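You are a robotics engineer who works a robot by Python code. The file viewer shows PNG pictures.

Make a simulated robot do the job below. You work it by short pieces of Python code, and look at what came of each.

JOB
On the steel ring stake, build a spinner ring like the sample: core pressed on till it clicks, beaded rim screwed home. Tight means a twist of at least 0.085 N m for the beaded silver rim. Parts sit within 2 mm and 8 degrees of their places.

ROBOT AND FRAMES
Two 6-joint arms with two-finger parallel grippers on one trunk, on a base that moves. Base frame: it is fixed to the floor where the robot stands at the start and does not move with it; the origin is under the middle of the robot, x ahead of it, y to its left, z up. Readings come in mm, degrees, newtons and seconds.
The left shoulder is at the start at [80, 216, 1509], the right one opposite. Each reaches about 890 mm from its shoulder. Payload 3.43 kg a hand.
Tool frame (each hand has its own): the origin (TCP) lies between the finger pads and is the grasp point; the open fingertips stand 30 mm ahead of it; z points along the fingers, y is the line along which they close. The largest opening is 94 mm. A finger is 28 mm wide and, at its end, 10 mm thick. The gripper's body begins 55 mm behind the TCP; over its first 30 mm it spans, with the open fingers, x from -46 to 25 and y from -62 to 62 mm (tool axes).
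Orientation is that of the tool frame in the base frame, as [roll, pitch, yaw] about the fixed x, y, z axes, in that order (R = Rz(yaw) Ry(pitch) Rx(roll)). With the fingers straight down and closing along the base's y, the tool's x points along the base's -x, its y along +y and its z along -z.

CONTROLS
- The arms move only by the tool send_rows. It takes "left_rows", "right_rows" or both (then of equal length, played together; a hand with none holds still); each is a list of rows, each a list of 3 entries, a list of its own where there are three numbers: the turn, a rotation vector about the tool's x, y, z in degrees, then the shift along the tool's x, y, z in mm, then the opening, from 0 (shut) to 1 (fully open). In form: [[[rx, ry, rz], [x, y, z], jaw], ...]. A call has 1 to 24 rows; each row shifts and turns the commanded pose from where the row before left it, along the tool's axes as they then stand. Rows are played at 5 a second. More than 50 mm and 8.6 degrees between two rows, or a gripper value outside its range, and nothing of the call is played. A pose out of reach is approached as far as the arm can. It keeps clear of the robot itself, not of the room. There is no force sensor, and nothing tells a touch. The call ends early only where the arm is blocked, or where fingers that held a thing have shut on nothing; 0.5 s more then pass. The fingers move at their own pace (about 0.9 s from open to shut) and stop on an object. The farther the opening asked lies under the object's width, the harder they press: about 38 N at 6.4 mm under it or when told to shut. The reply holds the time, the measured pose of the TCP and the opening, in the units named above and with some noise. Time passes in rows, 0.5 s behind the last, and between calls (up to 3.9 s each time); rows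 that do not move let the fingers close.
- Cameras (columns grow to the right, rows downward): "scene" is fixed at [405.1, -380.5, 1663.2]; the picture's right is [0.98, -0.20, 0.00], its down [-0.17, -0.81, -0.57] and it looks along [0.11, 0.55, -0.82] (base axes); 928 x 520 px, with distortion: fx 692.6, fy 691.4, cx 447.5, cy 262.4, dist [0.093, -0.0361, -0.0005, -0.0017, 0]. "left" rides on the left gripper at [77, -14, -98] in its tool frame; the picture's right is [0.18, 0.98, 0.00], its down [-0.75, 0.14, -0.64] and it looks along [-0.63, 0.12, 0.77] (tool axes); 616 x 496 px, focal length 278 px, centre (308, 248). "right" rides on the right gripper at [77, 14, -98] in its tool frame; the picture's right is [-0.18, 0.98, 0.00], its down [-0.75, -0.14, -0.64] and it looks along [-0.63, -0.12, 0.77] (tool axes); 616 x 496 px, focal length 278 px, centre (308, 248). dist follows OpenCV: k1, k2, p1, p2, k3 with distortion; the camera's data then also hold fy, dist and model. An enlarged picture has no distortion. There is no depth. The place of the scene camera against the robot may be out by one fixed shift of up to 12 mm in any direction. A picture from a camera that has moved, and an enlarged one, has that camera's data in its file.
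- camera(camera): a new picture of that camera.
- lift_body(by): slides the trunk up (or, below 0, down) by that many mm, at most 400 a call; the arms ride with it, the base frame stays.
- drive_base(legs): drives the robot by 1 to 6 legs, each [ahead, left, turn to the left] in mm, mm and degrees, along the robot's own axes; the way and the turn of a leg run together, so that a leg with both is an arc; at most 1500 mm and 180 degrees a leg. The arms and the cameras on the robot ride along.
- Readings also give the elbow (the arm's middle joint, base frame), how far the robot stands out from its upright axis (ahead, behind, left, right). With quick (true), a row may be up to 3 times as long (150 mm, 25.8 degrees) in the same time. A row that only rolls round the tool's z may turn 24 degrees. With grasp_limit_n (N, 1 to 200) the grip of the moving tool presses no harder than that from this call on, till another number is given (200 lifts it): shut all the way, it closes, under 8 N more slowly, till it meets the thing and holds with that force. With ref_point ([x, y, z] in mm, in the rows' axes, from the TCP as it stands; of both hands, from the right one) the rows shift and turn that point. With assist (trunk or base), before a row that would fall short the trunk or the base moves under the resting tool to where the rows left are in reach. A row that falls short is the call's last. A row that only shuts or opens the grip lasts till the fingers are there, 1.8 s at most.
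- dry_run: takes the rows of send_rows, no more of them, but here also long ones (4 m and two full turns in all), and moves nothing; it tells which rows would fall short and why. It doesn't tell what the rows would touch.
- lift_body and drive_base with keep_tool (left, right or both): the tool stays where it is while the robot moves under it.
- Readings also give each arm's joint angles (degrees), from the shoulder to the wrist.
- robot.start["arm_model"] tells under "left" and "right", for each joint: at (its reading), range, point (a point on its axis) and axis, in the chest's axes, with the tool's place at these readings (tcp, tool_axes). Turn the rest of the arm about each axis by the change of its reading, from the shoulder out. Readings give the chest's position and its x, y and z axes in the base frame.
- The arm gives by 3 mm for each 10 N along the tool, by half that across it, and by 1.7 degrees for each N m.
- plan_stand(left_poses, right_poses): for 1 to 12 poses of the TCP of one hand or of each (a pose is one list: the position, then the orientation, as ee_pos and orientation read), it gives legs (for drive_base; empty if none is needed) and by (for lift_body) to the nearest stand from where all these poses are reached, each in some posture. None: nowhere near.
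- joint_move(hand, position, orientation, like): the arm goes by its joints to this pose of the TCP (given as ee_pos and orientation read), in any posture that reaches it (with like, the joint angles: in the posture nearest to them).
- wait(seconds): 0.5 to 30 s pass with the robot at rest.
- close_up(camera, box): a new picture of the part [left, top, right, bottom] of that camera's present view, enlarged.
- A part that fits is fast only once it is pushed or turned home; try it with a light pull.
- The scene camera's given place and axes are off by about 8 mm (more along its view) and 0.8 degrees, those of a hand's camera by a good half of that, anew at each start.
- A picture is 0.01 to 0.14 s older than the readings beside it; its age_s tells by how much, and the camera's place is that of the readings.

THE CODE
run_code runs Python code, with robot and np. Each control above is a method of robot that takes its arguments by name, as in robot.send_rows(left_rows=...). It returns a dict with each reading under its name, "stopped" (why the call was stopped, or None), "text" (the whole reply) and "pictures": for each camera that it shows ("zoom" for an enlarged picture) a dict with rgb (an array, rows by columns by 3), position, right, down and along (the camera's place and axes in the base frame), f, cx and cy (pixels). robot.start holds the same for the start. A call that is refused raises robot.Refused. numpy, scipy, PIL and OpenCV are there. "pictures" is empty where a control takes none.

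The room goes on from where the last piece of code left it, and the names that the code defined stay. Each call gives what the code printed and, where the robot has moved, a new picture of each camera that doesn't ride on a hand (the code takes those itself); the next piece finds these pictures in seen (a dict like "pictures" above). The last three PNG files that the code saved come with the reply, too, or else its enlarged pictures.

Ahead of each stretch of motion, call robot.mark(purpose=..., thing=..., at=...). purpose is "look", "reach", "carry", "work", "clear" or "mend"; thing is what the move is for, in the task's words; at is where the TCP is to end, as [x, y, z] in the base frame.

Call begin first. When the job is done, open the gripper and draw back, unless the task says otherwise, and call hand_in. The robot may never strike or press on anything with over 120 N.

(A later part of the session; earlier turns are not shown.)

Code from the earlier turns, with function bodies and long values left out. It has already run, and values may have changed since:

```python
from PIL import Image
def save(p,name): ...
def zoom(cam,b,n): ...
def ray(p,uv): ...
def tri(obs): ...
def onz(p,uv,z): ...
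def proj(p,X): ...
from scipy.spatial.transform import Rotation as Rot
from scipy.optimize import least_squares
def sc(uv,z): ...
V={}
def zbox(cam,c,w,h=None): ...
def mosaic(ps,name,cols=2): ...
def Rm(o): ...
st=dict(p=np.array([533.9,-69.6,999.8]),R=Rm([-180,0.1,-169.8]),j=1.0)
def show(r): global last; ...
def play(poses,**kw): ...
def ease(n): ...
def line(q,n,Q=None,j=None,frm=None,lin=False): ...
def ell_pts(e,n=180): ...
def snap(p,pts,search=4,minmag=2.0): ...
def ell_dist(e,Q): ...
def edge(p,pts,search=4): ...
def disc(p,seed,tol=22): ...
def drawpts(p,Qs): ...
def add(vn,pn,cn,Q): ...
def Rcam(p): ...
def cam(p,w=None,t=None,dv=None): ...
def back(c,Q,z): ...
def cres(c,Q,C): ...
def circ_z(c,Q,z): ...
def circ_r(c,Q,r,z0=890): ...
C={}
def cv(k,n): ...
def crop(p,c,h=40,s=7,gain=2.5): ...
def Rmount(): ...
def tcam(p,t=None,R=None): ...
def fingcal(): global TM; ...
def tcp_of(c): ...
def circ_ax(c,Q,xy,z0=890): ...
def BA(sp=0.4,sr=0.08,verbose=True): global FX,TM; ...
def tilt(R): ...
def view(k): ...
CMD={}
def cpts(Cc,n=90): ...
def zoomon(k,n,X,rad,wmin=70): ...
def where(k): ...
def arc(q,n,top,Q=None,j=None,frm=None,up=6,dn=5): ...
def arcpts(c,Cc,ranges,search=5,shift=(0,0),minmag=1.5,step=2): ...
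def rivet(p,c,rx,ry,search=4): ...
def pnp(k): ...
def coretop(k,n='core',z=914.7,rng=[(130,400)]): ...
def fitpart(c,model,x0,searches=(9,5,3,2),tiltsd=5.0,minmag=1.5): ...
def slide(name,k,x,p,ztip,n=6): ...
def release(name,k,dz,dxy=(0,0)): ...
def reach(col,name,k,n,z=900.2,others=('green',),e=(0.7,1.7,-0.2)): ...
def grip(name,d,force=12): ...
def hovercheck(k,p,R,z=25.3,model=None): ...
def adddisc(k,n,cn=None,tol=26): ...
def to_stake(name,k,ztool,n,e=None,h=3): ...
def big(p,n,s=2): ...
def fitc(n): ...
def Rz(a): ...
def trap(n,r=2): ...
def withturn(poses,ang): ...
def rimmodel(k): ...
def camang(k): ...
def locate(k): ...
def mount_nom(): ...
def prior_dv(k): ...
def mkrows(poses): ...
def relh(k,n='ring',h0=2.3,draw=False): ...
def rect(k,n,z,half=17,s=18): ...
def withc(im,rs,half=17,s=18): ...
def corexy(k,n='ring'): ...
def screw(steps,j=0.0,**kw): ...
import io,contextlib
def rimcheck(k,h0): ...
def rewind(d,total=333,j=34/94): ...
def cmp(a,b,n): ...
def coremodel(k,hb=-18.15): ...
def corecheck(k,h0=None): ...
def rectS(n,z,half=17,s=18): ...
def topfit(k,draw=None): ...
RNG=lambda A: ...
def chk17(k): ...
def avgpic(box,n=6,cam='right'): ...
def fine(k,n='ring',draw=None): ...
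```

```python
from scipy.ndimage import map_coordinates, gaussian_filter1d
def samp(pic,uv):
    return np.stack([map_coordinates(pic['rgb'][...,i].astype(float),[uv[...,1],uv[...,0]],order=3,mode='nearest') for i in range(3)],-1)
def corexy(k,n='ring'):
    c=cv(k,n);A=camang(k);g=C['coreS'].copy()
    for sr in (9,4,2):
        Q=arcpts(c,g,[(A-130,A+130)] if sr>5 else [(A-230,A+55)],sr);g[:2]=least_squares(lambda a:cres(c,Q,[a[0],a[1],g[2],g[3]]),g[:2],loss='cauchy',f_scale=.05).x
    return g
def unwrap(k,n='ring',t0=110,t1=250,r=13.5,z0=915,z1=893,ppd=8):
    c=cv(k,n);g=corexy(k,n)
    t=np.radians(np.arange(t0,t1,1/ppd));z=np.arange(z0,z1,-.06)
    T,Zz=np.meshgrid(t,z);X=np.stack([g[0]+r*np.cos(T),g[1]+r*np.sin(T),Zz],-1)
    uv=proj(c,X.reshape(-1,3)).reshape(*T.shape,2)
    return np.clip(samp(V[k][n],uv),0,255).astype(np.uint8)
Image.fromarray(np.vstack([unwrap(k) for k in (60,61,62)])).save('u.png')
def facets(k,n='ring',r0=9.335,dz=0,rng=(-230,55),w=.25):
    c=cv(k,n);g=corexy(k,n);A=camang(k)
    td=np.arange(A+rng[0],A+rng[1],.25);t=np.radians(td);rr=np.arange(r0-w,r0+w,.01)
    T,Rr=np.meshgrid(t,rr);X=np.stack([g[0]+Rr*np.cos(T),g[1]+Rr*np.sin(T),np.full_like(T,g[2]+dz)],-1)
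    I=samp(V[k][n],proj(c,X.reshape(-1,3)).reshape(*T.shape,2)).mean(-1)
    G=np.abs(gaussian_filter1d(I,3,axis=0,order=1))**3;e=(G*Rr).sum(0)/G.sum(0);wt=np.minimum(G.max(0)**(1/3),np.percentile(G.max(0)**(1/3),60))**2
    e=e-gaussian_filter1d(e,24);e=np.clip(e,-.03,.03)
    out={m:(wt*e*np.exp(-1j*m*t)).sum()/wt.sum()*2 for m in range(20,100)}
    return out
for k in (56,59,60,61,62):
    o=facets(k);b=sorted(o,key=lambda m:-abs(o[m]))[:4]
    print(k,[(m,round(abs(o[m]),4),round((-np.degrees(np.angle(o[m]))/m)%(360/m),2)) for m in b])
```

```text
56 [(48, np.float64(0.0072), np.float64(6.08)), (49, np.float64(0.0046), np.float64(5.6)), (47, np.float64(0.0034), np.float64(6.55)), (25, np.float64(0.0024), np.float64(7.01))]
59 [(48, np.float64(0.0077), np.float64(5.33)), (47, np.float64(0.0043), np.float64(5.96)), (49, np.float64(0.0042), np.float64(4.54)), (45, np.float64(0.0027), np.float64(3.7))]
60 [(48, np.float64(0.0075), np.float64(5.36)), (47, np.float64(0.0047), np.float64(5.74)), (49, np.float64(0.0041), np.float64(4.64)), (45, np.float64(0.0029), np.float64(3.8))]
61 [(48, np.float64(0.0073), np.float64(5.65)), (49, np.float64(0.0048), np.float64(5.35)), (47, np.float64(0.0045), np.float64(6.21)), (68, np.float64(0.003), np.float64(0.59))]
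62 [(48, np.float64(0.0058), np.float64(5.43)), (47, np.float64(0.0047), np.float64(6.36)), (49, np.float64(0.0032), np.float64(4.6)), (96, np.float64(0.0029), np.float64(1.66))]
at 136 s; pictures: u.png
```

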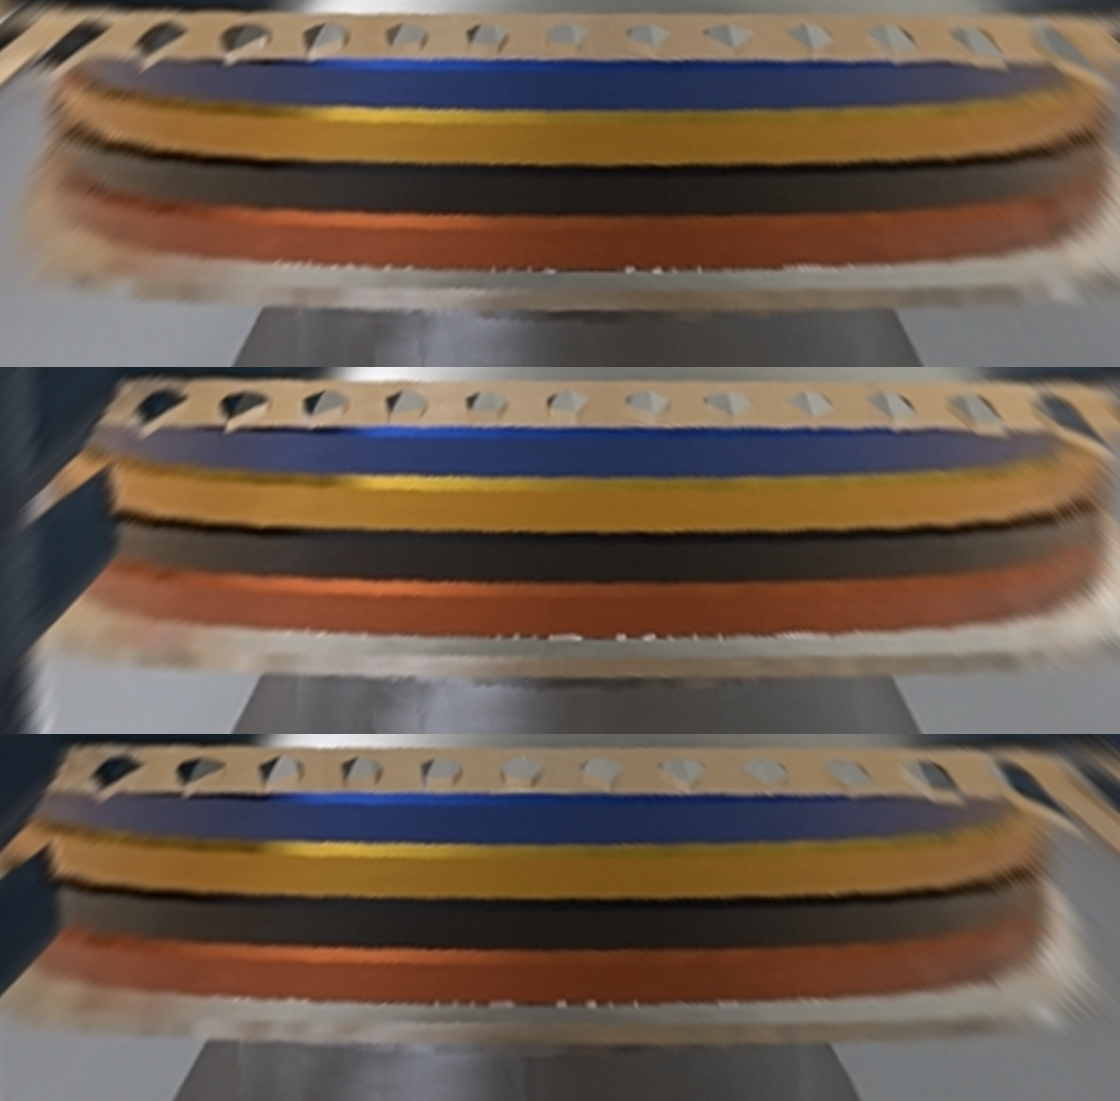

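```python
r=screw([(0,(0,0,-0.1)),0,(3,(0,0,-0.05)),(5,(0,0,-0.05)),(3,(0,0,0))],j=0.0,grasp_limit_n=12)
corecheck(63,h0=0.3);fine(63)
def beadphase(k,n='ring'):
    A=camang(k)%360;t0=A+180-50
    u=unwrap(k,n,t0,t0+100,r=13.6,z0=913.6,z1=912.2).astype(float)
    s=((u[...,2]-u[...,0])/(u.sum(-1)+1)).mean(0);t=np.radians(t0+np.arange(len(s))/8);s=s-gaussian_filter1d(s,60)
    return (-np.degrees(np.angle((s*np.hanning(len(s))*np.exp(-36j*t)).sum()))/36)%10
def phases(k):
    o=facets(k);m=48
    print(k,'hand',round(camang(k)%360,2),'beads',round(beadphase(k),2),'core',round((-np.degrees(np.angle(o[m]))/m)%7.5,2),round(abs(o[m]),4))
for k in (59,60,61,62,63): phases(k)
Image.fromarray(np.vstack([unwrap(k,t0=100,t1=240) for k in (61,62,63)])).save('u.png')
```

```text
t 137.5 pos [516.1, -34.5, 940.8] ori [-180.0, 0.2, 175.8] open 26.0 | meas-cmd [ 0.4   1.45 -0.5 ] [ 0.01 -0.09  0.38] stopped None j [-9.8, -4.5, 0.0, 101.5, -0.2, -96.7, 24.1] trunk [-840.0, 0.0]
pnp ['foot', 'rivA', 'stake'] 10.1 [ 0.66  0.55  0.12 -0.01  0.01  0.02]
view 63 tcp [516.51 -34.43 940.75] tilt [ -0.07  -0.21 -14.38] true-cmd [ 0.81  1.52 -0.55] true-read [ 0.41  0.07 -0.05]
axis [ 0.2  -0.09] lag [-0.07 -0.08  0.41]
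CORE free [ 0.15  0.04 -0.15] 0.011 143 top@z [0.06 0.08] flange@z [0.07 0.09] in tool [-0.55 -0.12 26.48]
63 core xy off [0.06 0.07] rim over core [ 0.33  0.24  0.17 -0.05] 0.17
63 A 345 core-pin [0.082 0.078] r 9.329 7.397 143 100 0.015
59 hand 3.79 beads 0.97 core 5.33 0.0077
60 hand 3.81 beads 0.98 core 5.36 0.0075
61 hand 3.81 beads 0.89 core 5.65 0.0073
62 hand 356.05 beads 5.18 core 5.43 0.0058
63 hand 345.24 beads 0.45 core 5.42 0.0054
at 137 s; pictures: scene, r63.png, b63.png, u.png
```

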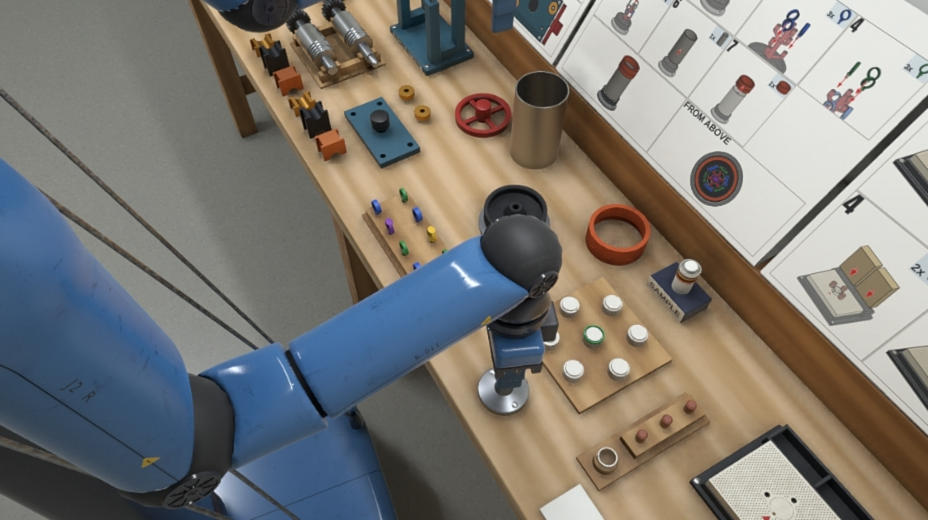

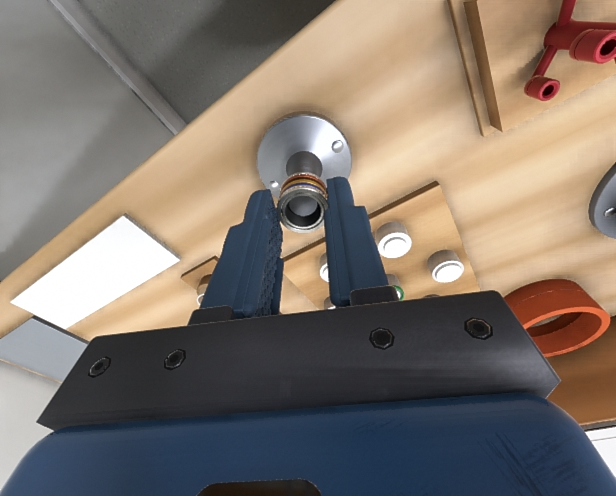

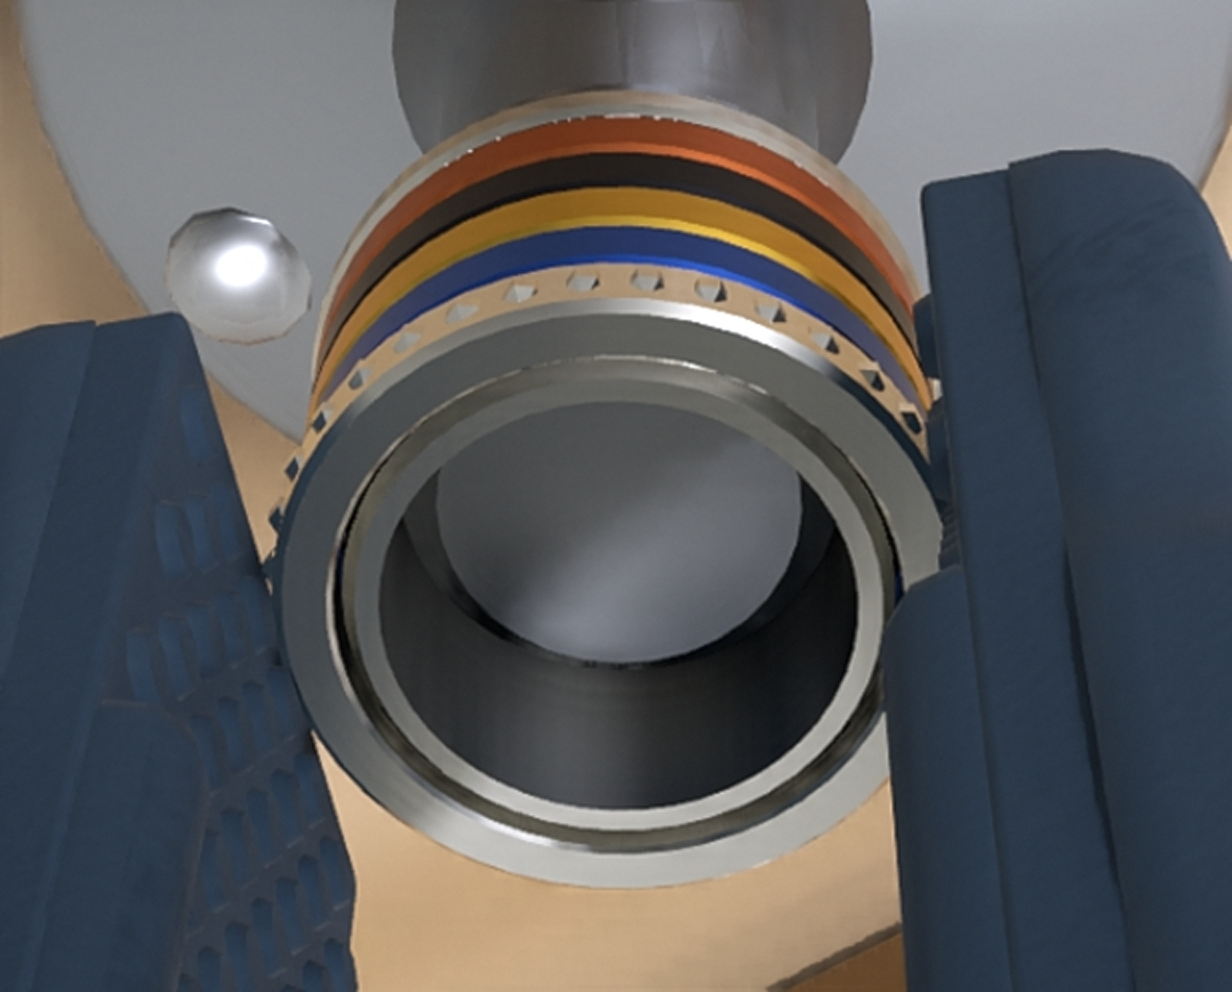

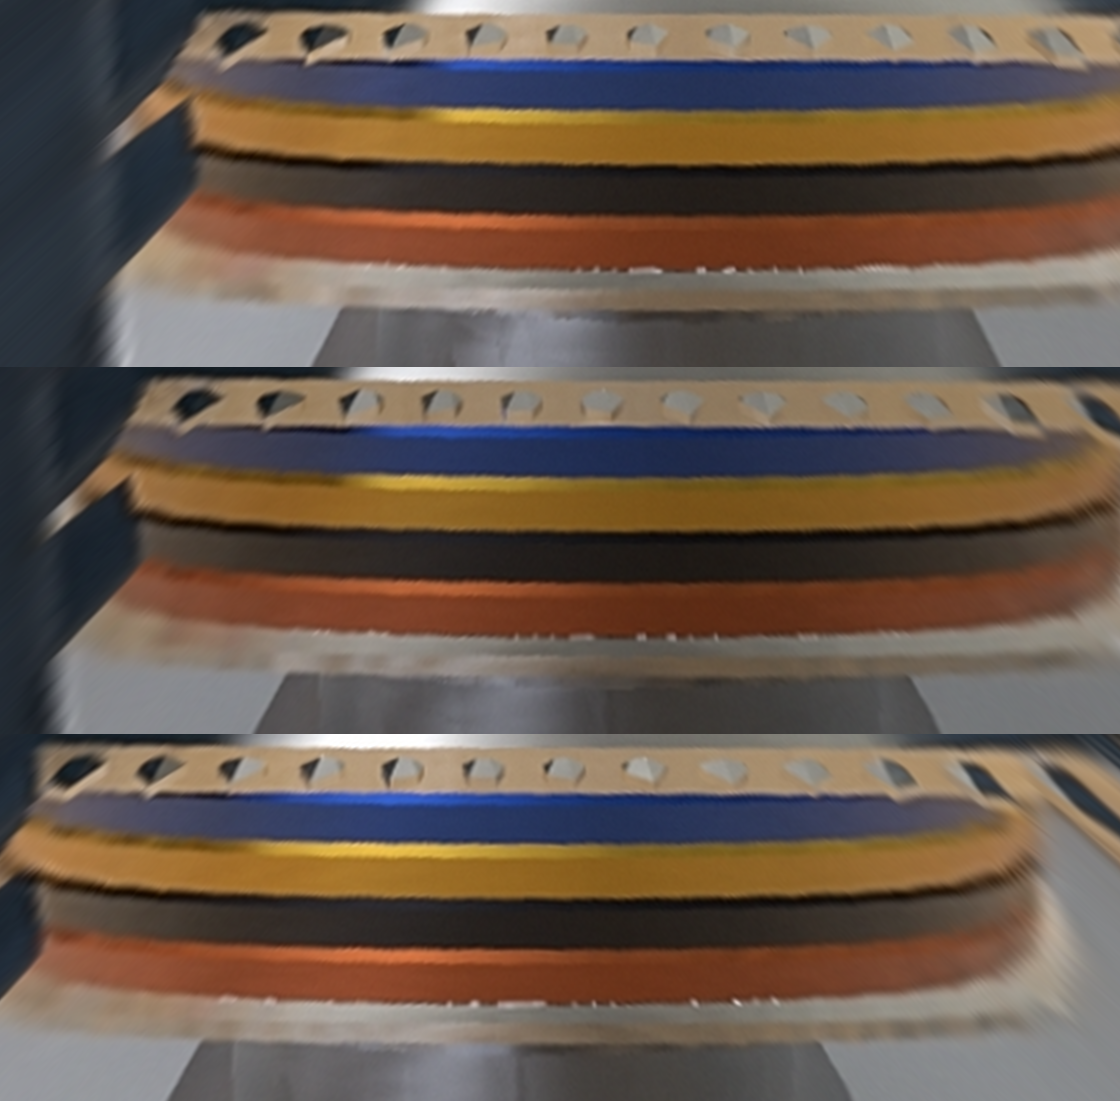

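```python
for k in range(26,64):
    if k in V and 'ring' in V[k]:
        try:
            with contextlib.redirect_stdout(io.StringIO()): p,R=pnp(k)
            lag=Rot.from_matrix(R@CMD[k][1].T).as_rotvec(degrees=True)[2]
            print('open',CMD[k][2],'j7',CMD[k][3][-1],'Ez',round(p[2]-CMD[k][0][2],2),'lag',round(lag,2),end=' | ');phases(k)
        except Exception as e: print(k,'err',e)
```

```text
open 25.9 j7 -165.6 Ez -1.1 lag 0.08 | 26 hand 175.23 beads 9.33 core 3.65 0.0068
open 25.9 j7 -165.5 Ez 0.62 lag 0.01 | 27 hand 175.13 beads 3.68 core 3.74 0.0104
open 25.9 j7 12.7 Ez 1.19 lag -0.28 | 28 hand 356.53 beads 2.1 core 5.45 0.0069
open 25.9 j7 167.7 Ez 0.66 lag -0.36 | 29 hand 201.63 beads 5.24 core 4.87 0.008
open 33.9 j7 -165.7 Ez -1.09 lag 0.18 | 30 hand 175.1 beads 9.41 core 4.85 0.0082
open 26.1 j7 167.6 Ez 0.37 lag 0.01 | 31 hand 202.26 beads 2.84 core 4.53 0.0069
open 25.3 j7 -165.3 Ez 0.08 lag -0.2 | 32 hand 174.74 beads 5.79 core 6.77 0.0064
open 25.4 j7 -165.8 Ez 9.02 lag 0.22 | 33 hand 175.3 beads 3.45 core 7.04 0.0063
open 25.4 j7 -165.9 Ez -0.54 lag 0.2 | 34 hand 175.14 beads 4.86 core 2.13 0.0062
open 25.4 j7 -165.6 Ez -0.44 lag 0.17 | 35 hand 175.14 beads 4.18 core 5.33 0.0042
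open 25.4 j7 -165.4 Ez 14.36 lag 0.09 | 36 hand 175.53 beads 2.73 core 6.88 0.0074
open 33.7 j7 -165.6 Ez -0.52 lag 0.09 | 37 hand 175.13 beads 2.31 core 6.96 0.0084
open 26.0 j7 -165.6 Ez -0.32 lag 0.07 | 38 hand 175.13 beads 0.68 core 5.97 0.0081
open 25.7 j7 -165.6 Ez 3.84 lag 0.09 | 39 hand 175.16 beads 1.36 core 5.2 0.0075
open 25.6 j7 -165.6 Ez 6.9 lag 0.1 | 40 hand 175.27 beads 1.5 core 5.76 0.007
open 25.6 j7 -165.5 Ez 2.94 lag 0.1 | 41 hand 175.25 beads 1.53 core 5.67 0.0073
open 25.8 j7 12.3 Ez 1.78 lag 0.2 | 42 hand 356.85 beads 3.28 core 5.29 0.0085
open 33.2 j7 -165.7 Ez -1.0 lag 0.13 | 43 hand 175.25 beads 3.17 core 5.45 0.0088
open 26.1 j7 12.9 Ez 0.86 lag -0.24 | 44 hand 356.35 beads 4.62 core 7.31 0.0082
open 26.1 j7 167.3 Ez 0.98 lag -0.02 | 45 hand 201.88 beads 9.51 core 4.78 0.0085
open 26.1 j7 167.5 Ez -0.74 lag -0.13 | 46 hand 201.84 beads 9.02 core 4.64 0.0083
open 25.9 j7 27.1 Ez -0.62 lag 0.15 | 47 hand 342.15 beads 9.05 core 2.69 0.0053
open 25.9 j7 27.1 Ez 0.84 lag 0.07 | 48 hand 342.12 beads 9.67 core 2.36 0.0061
open 25.9 j7 27.1 Ez 3.73 lag 0.08 | 49 hand 342.11 beads 9.7 core 2.43 0.0054
open 25.8 j7 27.1 Ez 6.71 lag 0.14 | 50 hand 342.49 beads 9.69 core 2.47 0.0066
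open 25.9 j7 27.1 Ez 9.55 lag 0.14 | 51 hand 342.45 beads 9.27 core 2.5 0.008
open 25.8 j7 27.3 Ez 2.12 lag 0.14 | 52 hand 342.27 beads 9.2 core 2.24 0.0077
open 25.9 j7 62.3 Ez 1.37 lag 0.08 | 53 hand 307.37 beads 3.98 core 0.46 0.0088
open 25.9 j7 120.5 Ez 1.21 lag 0.03 | 54 hand 249.47 beads 6.37 core 3.51 0.0082
open 26.0 j7 5.3 Ez -1.01 lag -0.02 | 55 hand 3.93 beads 0.81 core 5.93 0.0082
open 36.1 j7 5.5 Ez -0.88 lag -0.11 | 56 hand 3.82 beads 0.64 core 6.08 0.0072
open 17.0 j7 5.4 Ez 4.35 lag -0.1 | 57 hand 3.69 beads 1.13 core 5.49 0.0055
open 17.0 j7 5.4 Ez 9.75 lag -0.08 | 58 hand 3.79 beads 1.03 core 5.7 0.0062
open 33.3 j7 5.4 Ez -0.93 lag -0.09 | 59 hand 3.79 beads 0.97 core 5.33 0.0077
open 33.3 j7 5.4 Ez 0.03 lag -0.04 | 60 hand 3.81 beads 0.98 core 5.36 0.0075
open 26.2 j7 5.5 Ez -0.65 lag -0.02 | 61 hand 3.81 beads 0.89 core 5.65 0.0073
open 26.3 j7 13.1 Ez -0.55 lag 0.31 | 62 hand 356.05 beads 5.18 core 5.43 0.0058
open 26.0 j7 24.1 Ez -0.55 lag 0.41 | 63 hand 345.24 beads 0.45 core 5.42 0.0054
at 137 s; pictures: none, as the robot has not moved
```

```python
r=screw([0,0,(2,(0.05,0,0)),(3,(0.1,0,0)),(1.5,(0.05,0,0))],j=0.0,grasp_limit_n=15)
corecheck(64,h0=0.3);fine(64)
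for k in (61,62,63,64): phases(k)
```

```text
t 138.7 pos [516.6, -34.4, 940.7] ori [-179.9, 0.2, 169.4] open 26.0 | meas-cmd [ 0.7   1.55 -0.6 ] [-0.11 -0.06  0.48] stopped None j [-9.8, -4.4, 0.0, 101.3, -0.3, -96.8, 30.6] trunk [-840.0, 0.0]
pnp ['foot', 'rivA', 'rivB', 'stake'] 17.5 [-0.21  0.19 -0.23  0.04  0.04  0.01]
view 64 tcp [517.1  -34.45 940.36] tilt [ -0.11  -0.17 -20.82] true-cmd [ 1.2   1.5  -0.94] true-read [ 0.5  -0.05 -0.34]
axis [ 0.15 -0.14] lag [-0.12 -0.04  0.46]
CORE free [ 0.35 -0.03 -0.46] 0.017 141 top@z [0.09 0.12] flange@z [0.12 0.07] in tool [-0.2  -0.15 26.39]
64 core xy off [0.08 0.09] rim over core [ 0.42  0.19  0.11 -0.01] 0.18
64 A 339 core-pin [0.084 0.09 ] r 9.306 7.38 141 101 0.016
61 hand 3.81 beads 0.89 core 5.65 0.0073
62 hand 356.05 beads 5.18 core 5.43 0.0058
63 hand 345.24 beads 0.45 core 5.42 0.0054
64 hand 338.75 beads 0.75 core 5.49 0.006
at 139 s; pictures: scene, r64.png, b64.png
```

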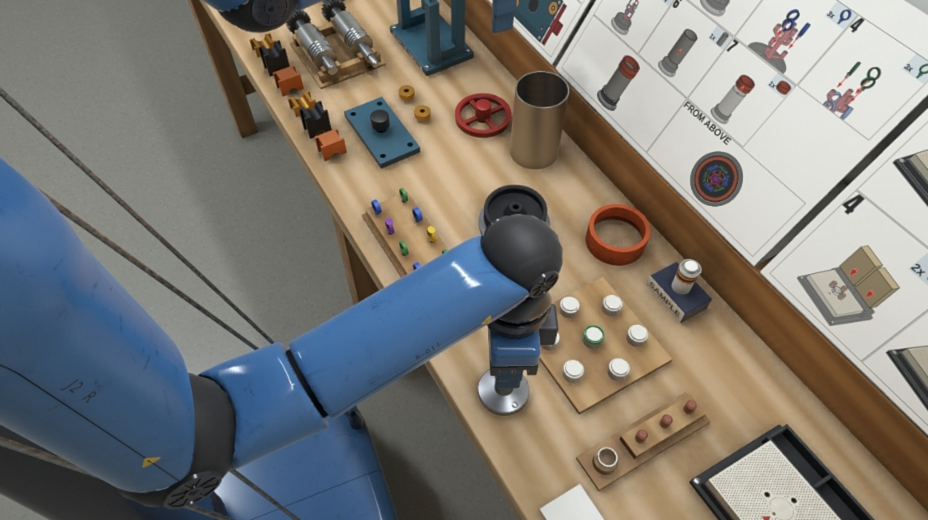

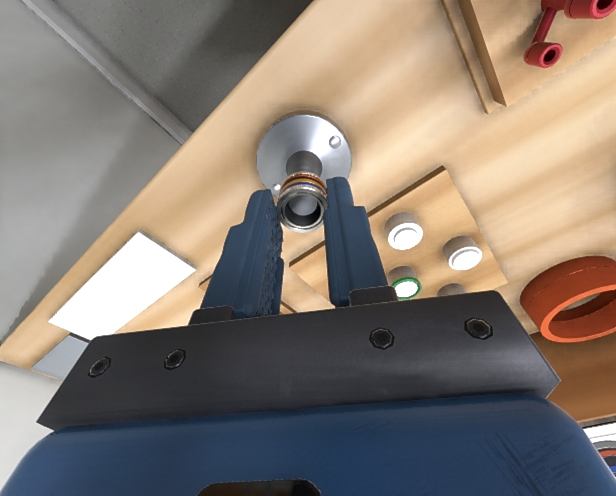

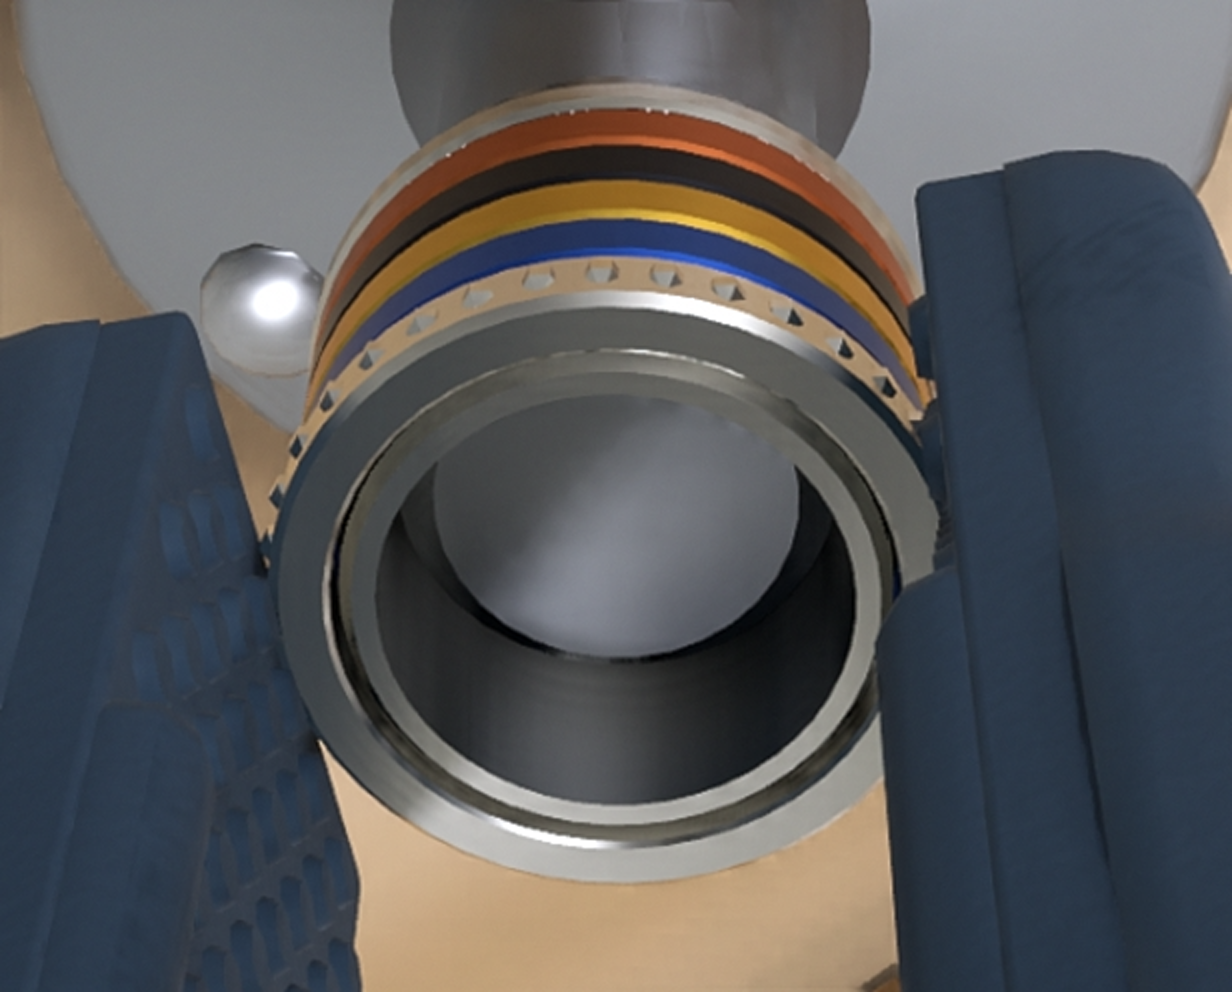

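```python
robot.mark(purpose='work',thing='core',at=[517.0,-34.6,941.5])
r=screw([0,0,(0,(0,0,0.6)),(0,(0,0,0.65))],j=0.0,grasp_limit_n=3)
corecheck(65,h0=0.3);fine(65)
for k in (63,64,65): phases(k)
```

```text
t 139.9 pos [516.1, -34.4, 941.3] ori [-179.7, 0.1, 168.7] open 26.5 | meas-cmd [ 0.2   1.55 -1.25] [-0.29  0.07 -0.22] stopped None j [-9.9, -4.6, 0.0, 101.7, -0.3, -96.9, 31.3] trunk [-840.0, 0.0]
pnp ['foot', 'rivA', 'rivB', 'stake'] 25.8 [ 0.22  0.45 -0.47  0.1  -0.02 -0.  ]
view 65 tcp [516.72 -34.38 940.93] tilt [ -0.16  -0.14 -21.48] true-cmd [ 0.82  1.57 -1.62] true-read [ 0.62  0.02 -0.37]
axis [ 0.11 -0.18] lag [-0.16  0.01 -0.2 ]
CORE free [ 0.46 -0.07 -0.61] 0.02 142 top@z [0.12 0.13] flange@z [0.14 0.09] in tool [-0.72 -0.14 27.12]
65 core xy off [0.1 0.1] rim over core [0.46 0.2  0.11 0.17] 0.23
65 A 338 core-pin [0.095 0.082] r 9.296 7.381 141 101 0.014
63 hand 345.24 beads 0.45 core 5.42 0.0054
64 hand 338.75 beads 0.75 core 5.49 0.006
65 hand 338.02 beads 1.19 core 5.94 0.0061
at 140 s; pictures: scene, r65.png, b65.png
```

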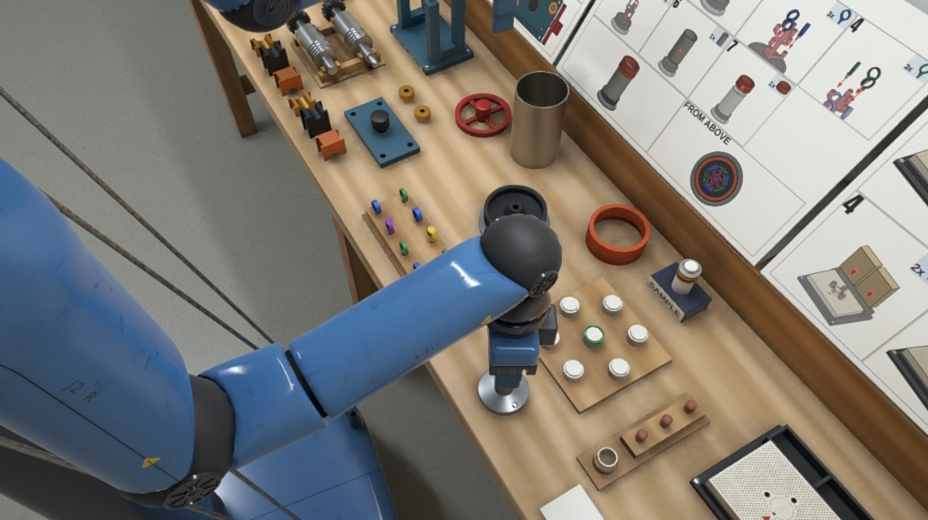

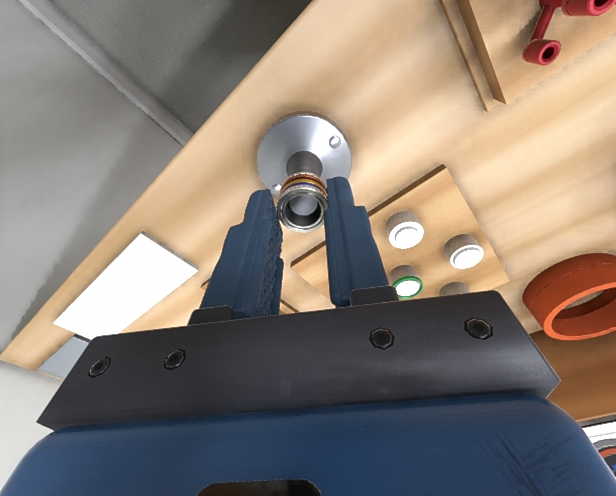

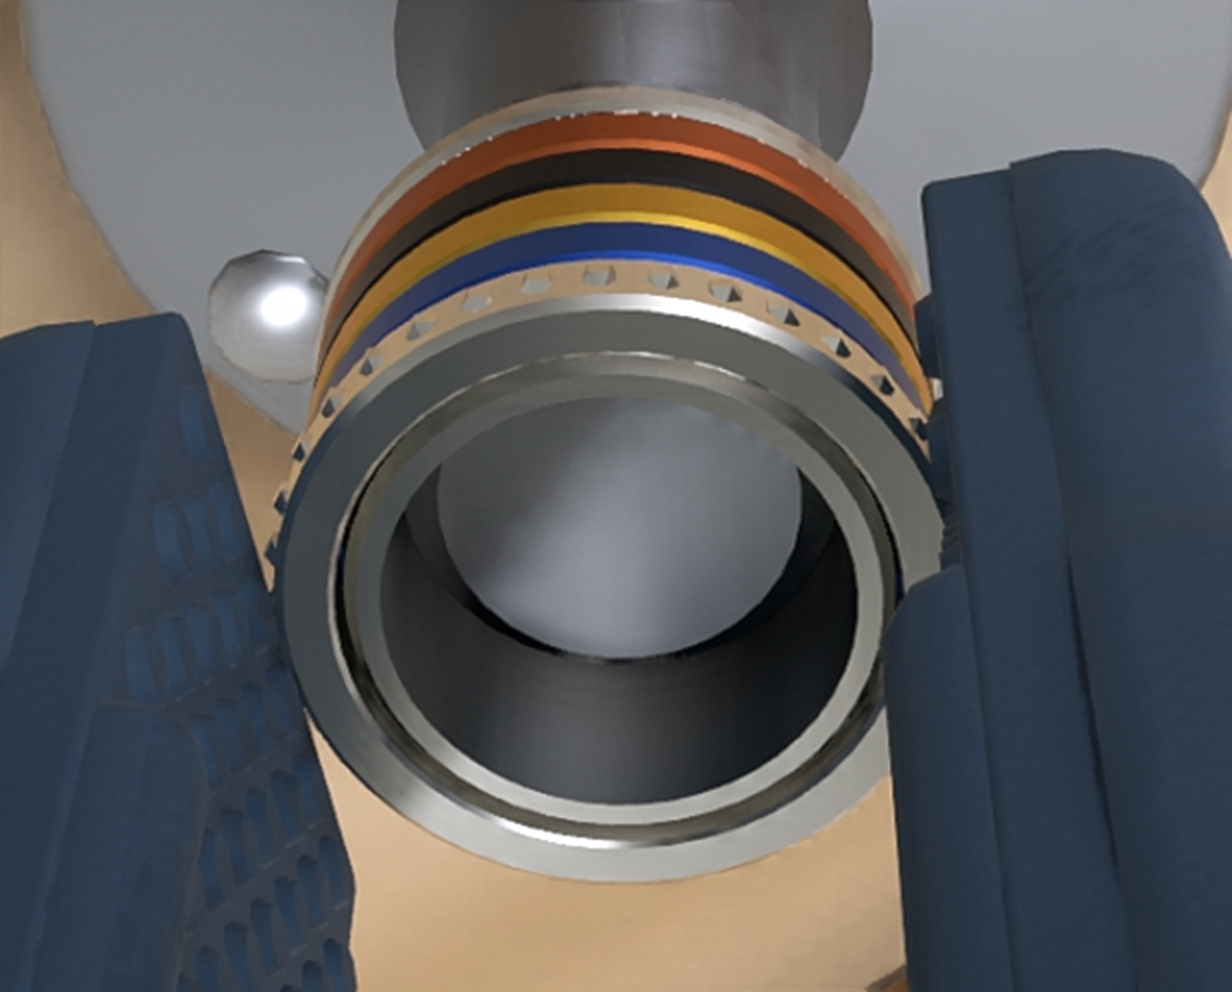

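```python
robot.mark(purpose='clear',thing='spinner ring',at=[500,-10,1040])
j=50/94
p0=st['p'].copy();R0=st['R'].copy()
ps=[(p0,R0,j)]
q=np.array([500,-10,1040.])
for s in ease(8):
    ps.append((np.array([p0[0]+(q[0]-p0[0])*s**2.5,p0[1]+(q[1]-p0[1])*s**2.5,p0[2]+(q[2]-p0[2])*s]),R0,j))
r=play(ps)
a=zoom('scene',[482,352,528,398],'fin_ring');b=zoom('scene',[672,255,705,285],'fin_sample')
view(66);zoomon(66,'ring',[517,-34.7,906],24);big(V[66]['ring'],'b66.png')
Image.fromarray(np.vstack([a['rgb'][:,:900],b['rgb'][:,:900]])).save('fin.png')
```

```text
t 142.6 pos [501.7, -9.6, 1038.9] ori [-179.7, 0.1, 168.7] open 50.4 | meas-cmd [ 1.7  0.4 -1.1] [-0.29  0.07 -0.22] stopped None j [-15.0, -2.7, 0.0, 117.6, -0.3, -114.7, 36.3] trunk [-840.0, 0.0]
fin_ring {'f': 7839.6, 'cx': -185.9, 'cy': -1014.0} (518, 928, 3)
fin_sample {'f': 10956.1, 'cx': -3314.0, 'cy': 138.8} (518, 928, 3)
at 143 s; pictures: scene, r66.png, b66.png, fin.png
```

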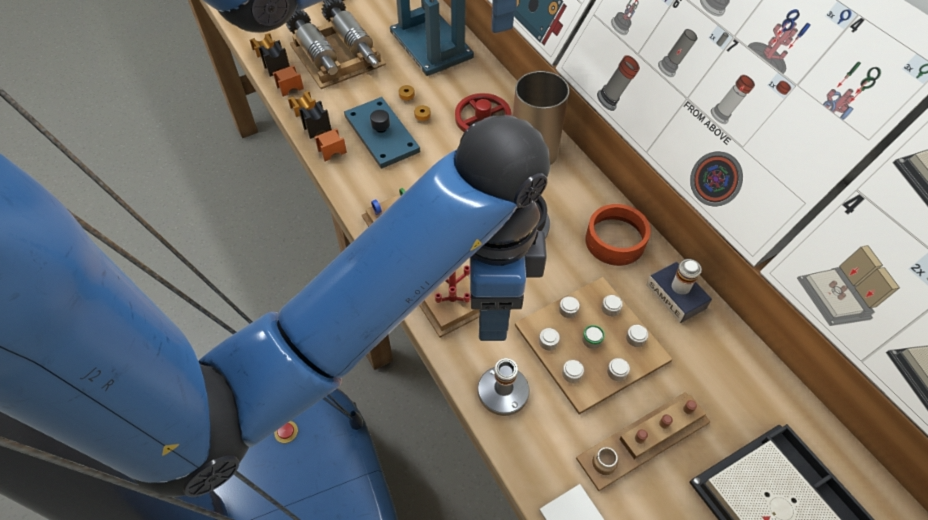

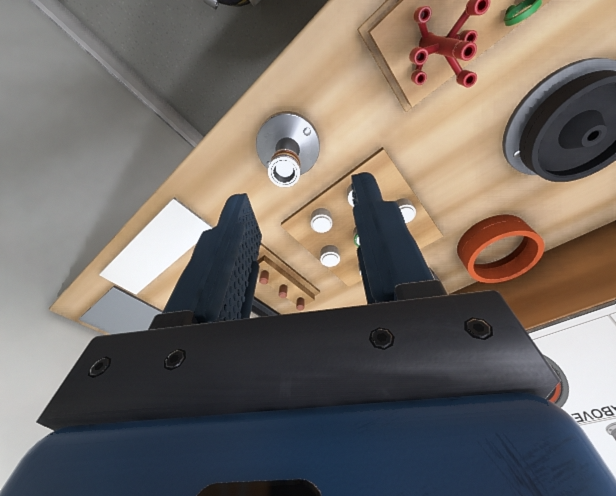

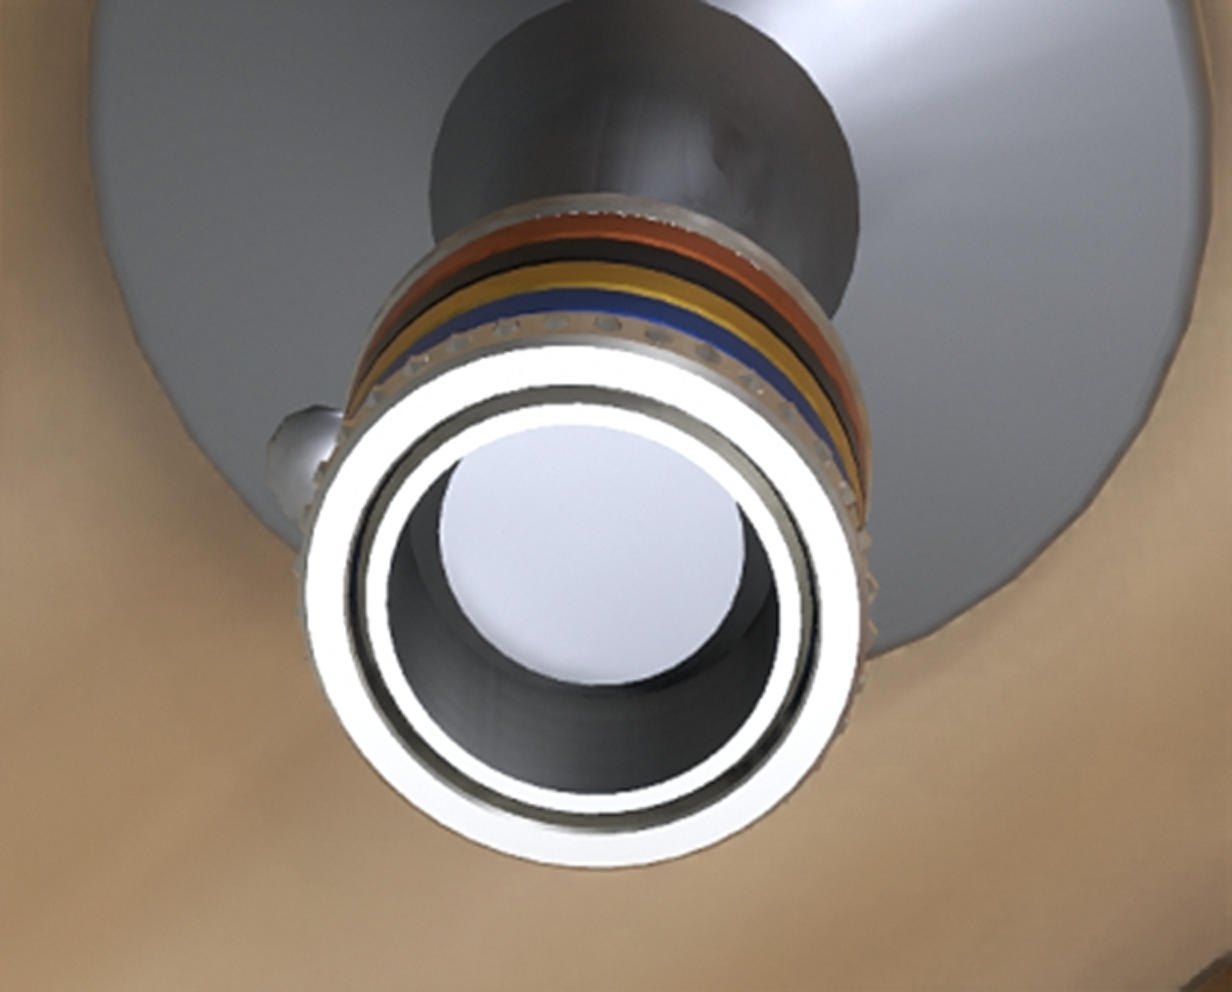

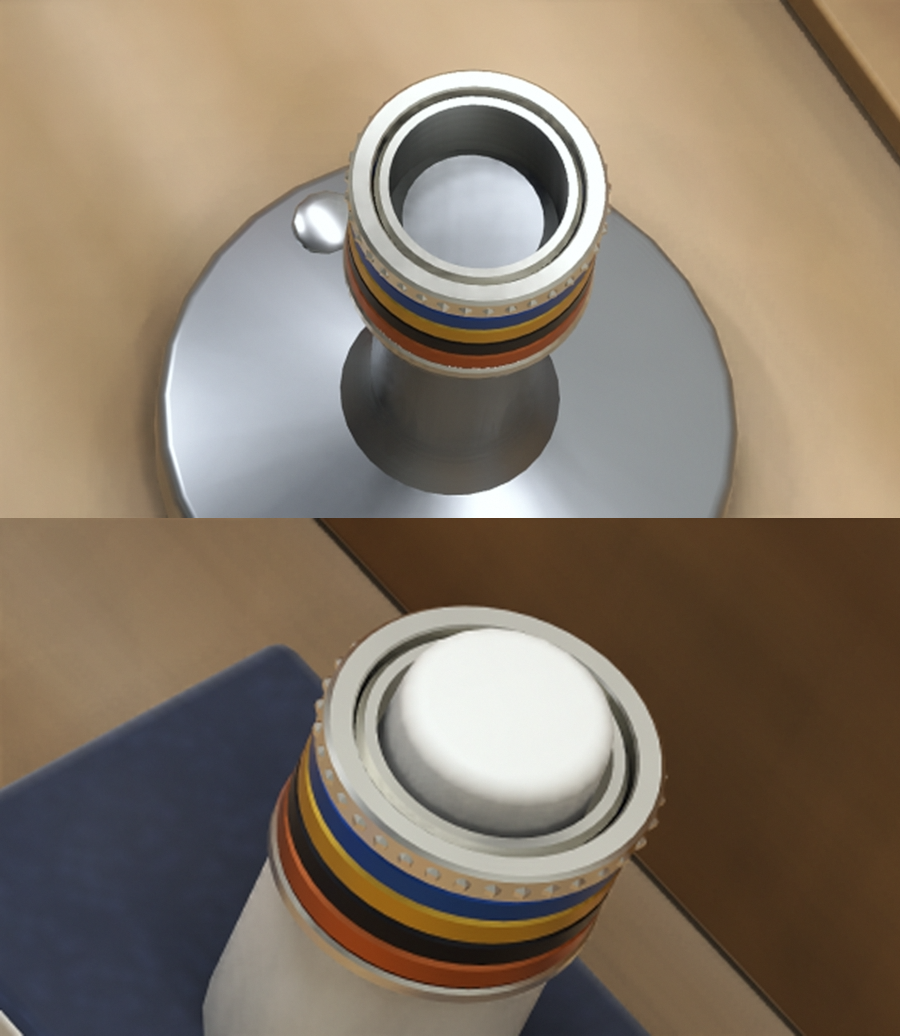

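```python
k=66
locate(k)
with contextlib.redirect_stdout(io.StringIO()): pnp(k)
A=camang(k);add(k,'ring','stake',arcpts(cv(k,'ring'),C['stake'],[(A-95,A+95)],5));pnp(k)
fine(k);phases(k)
s0=robot.start['pictures']['scene']['rgb'];s1=robot.camera(camera='scene')['pictures']['scene']['rgb']
Image.fromarray(np.vstack([s0,s1])).save('startend.png')
```

```text
pnp ['foot', 'rivA', 'stake'] 15.7 [ 0.31  1.16 -0.87  0.09 -0.02  0.01]
view 66 tcp [ 501.65   -9.09 1038.59] tilt [-0.19  0.01 -0.21] true-cmd [ 1.65  0.91 -1.41] true-read [-0.05  0.51 -0.31]
66 A 338 core-pin [0.146 0.086] r 9.284 7.386 143 100 0.014
66 hand 337.97 beads 1.13 core 5.03 0.0078
at 143 s; pictures: startend.png
```

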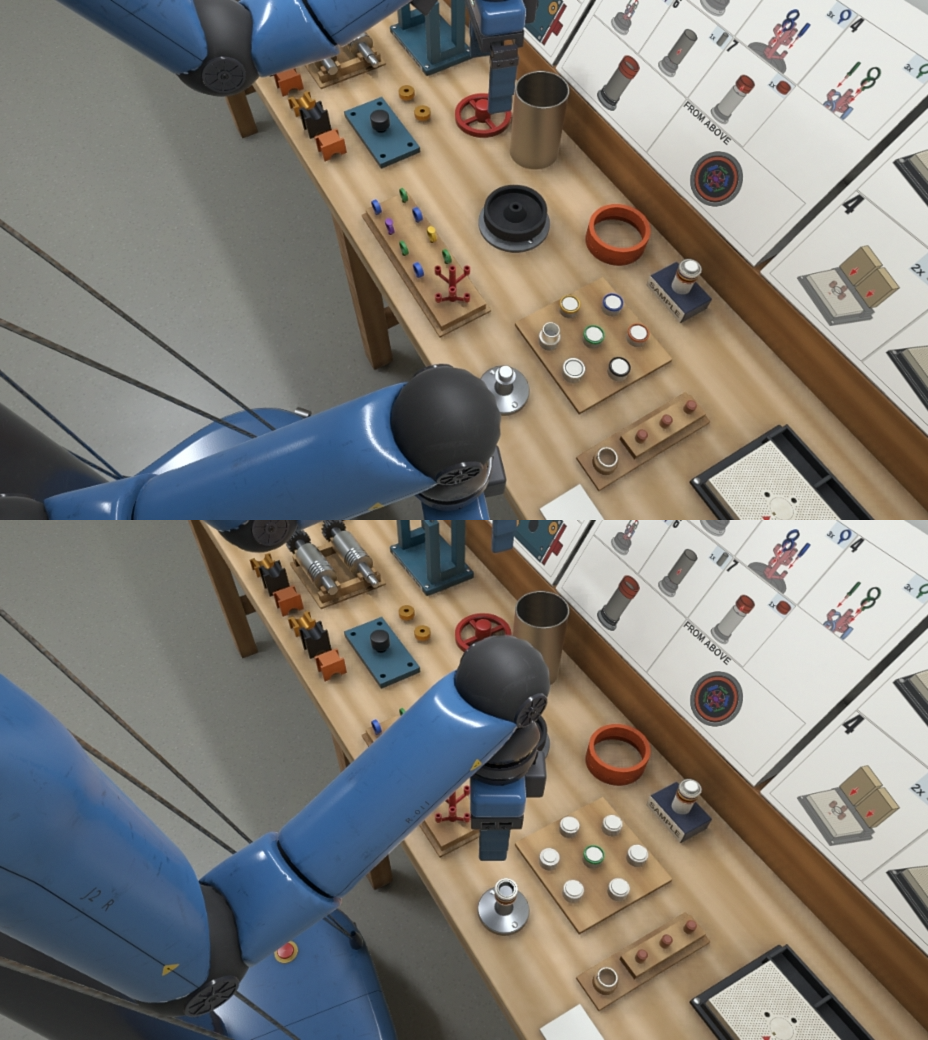

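Request:
hand_in()

```text
Handed in.
```

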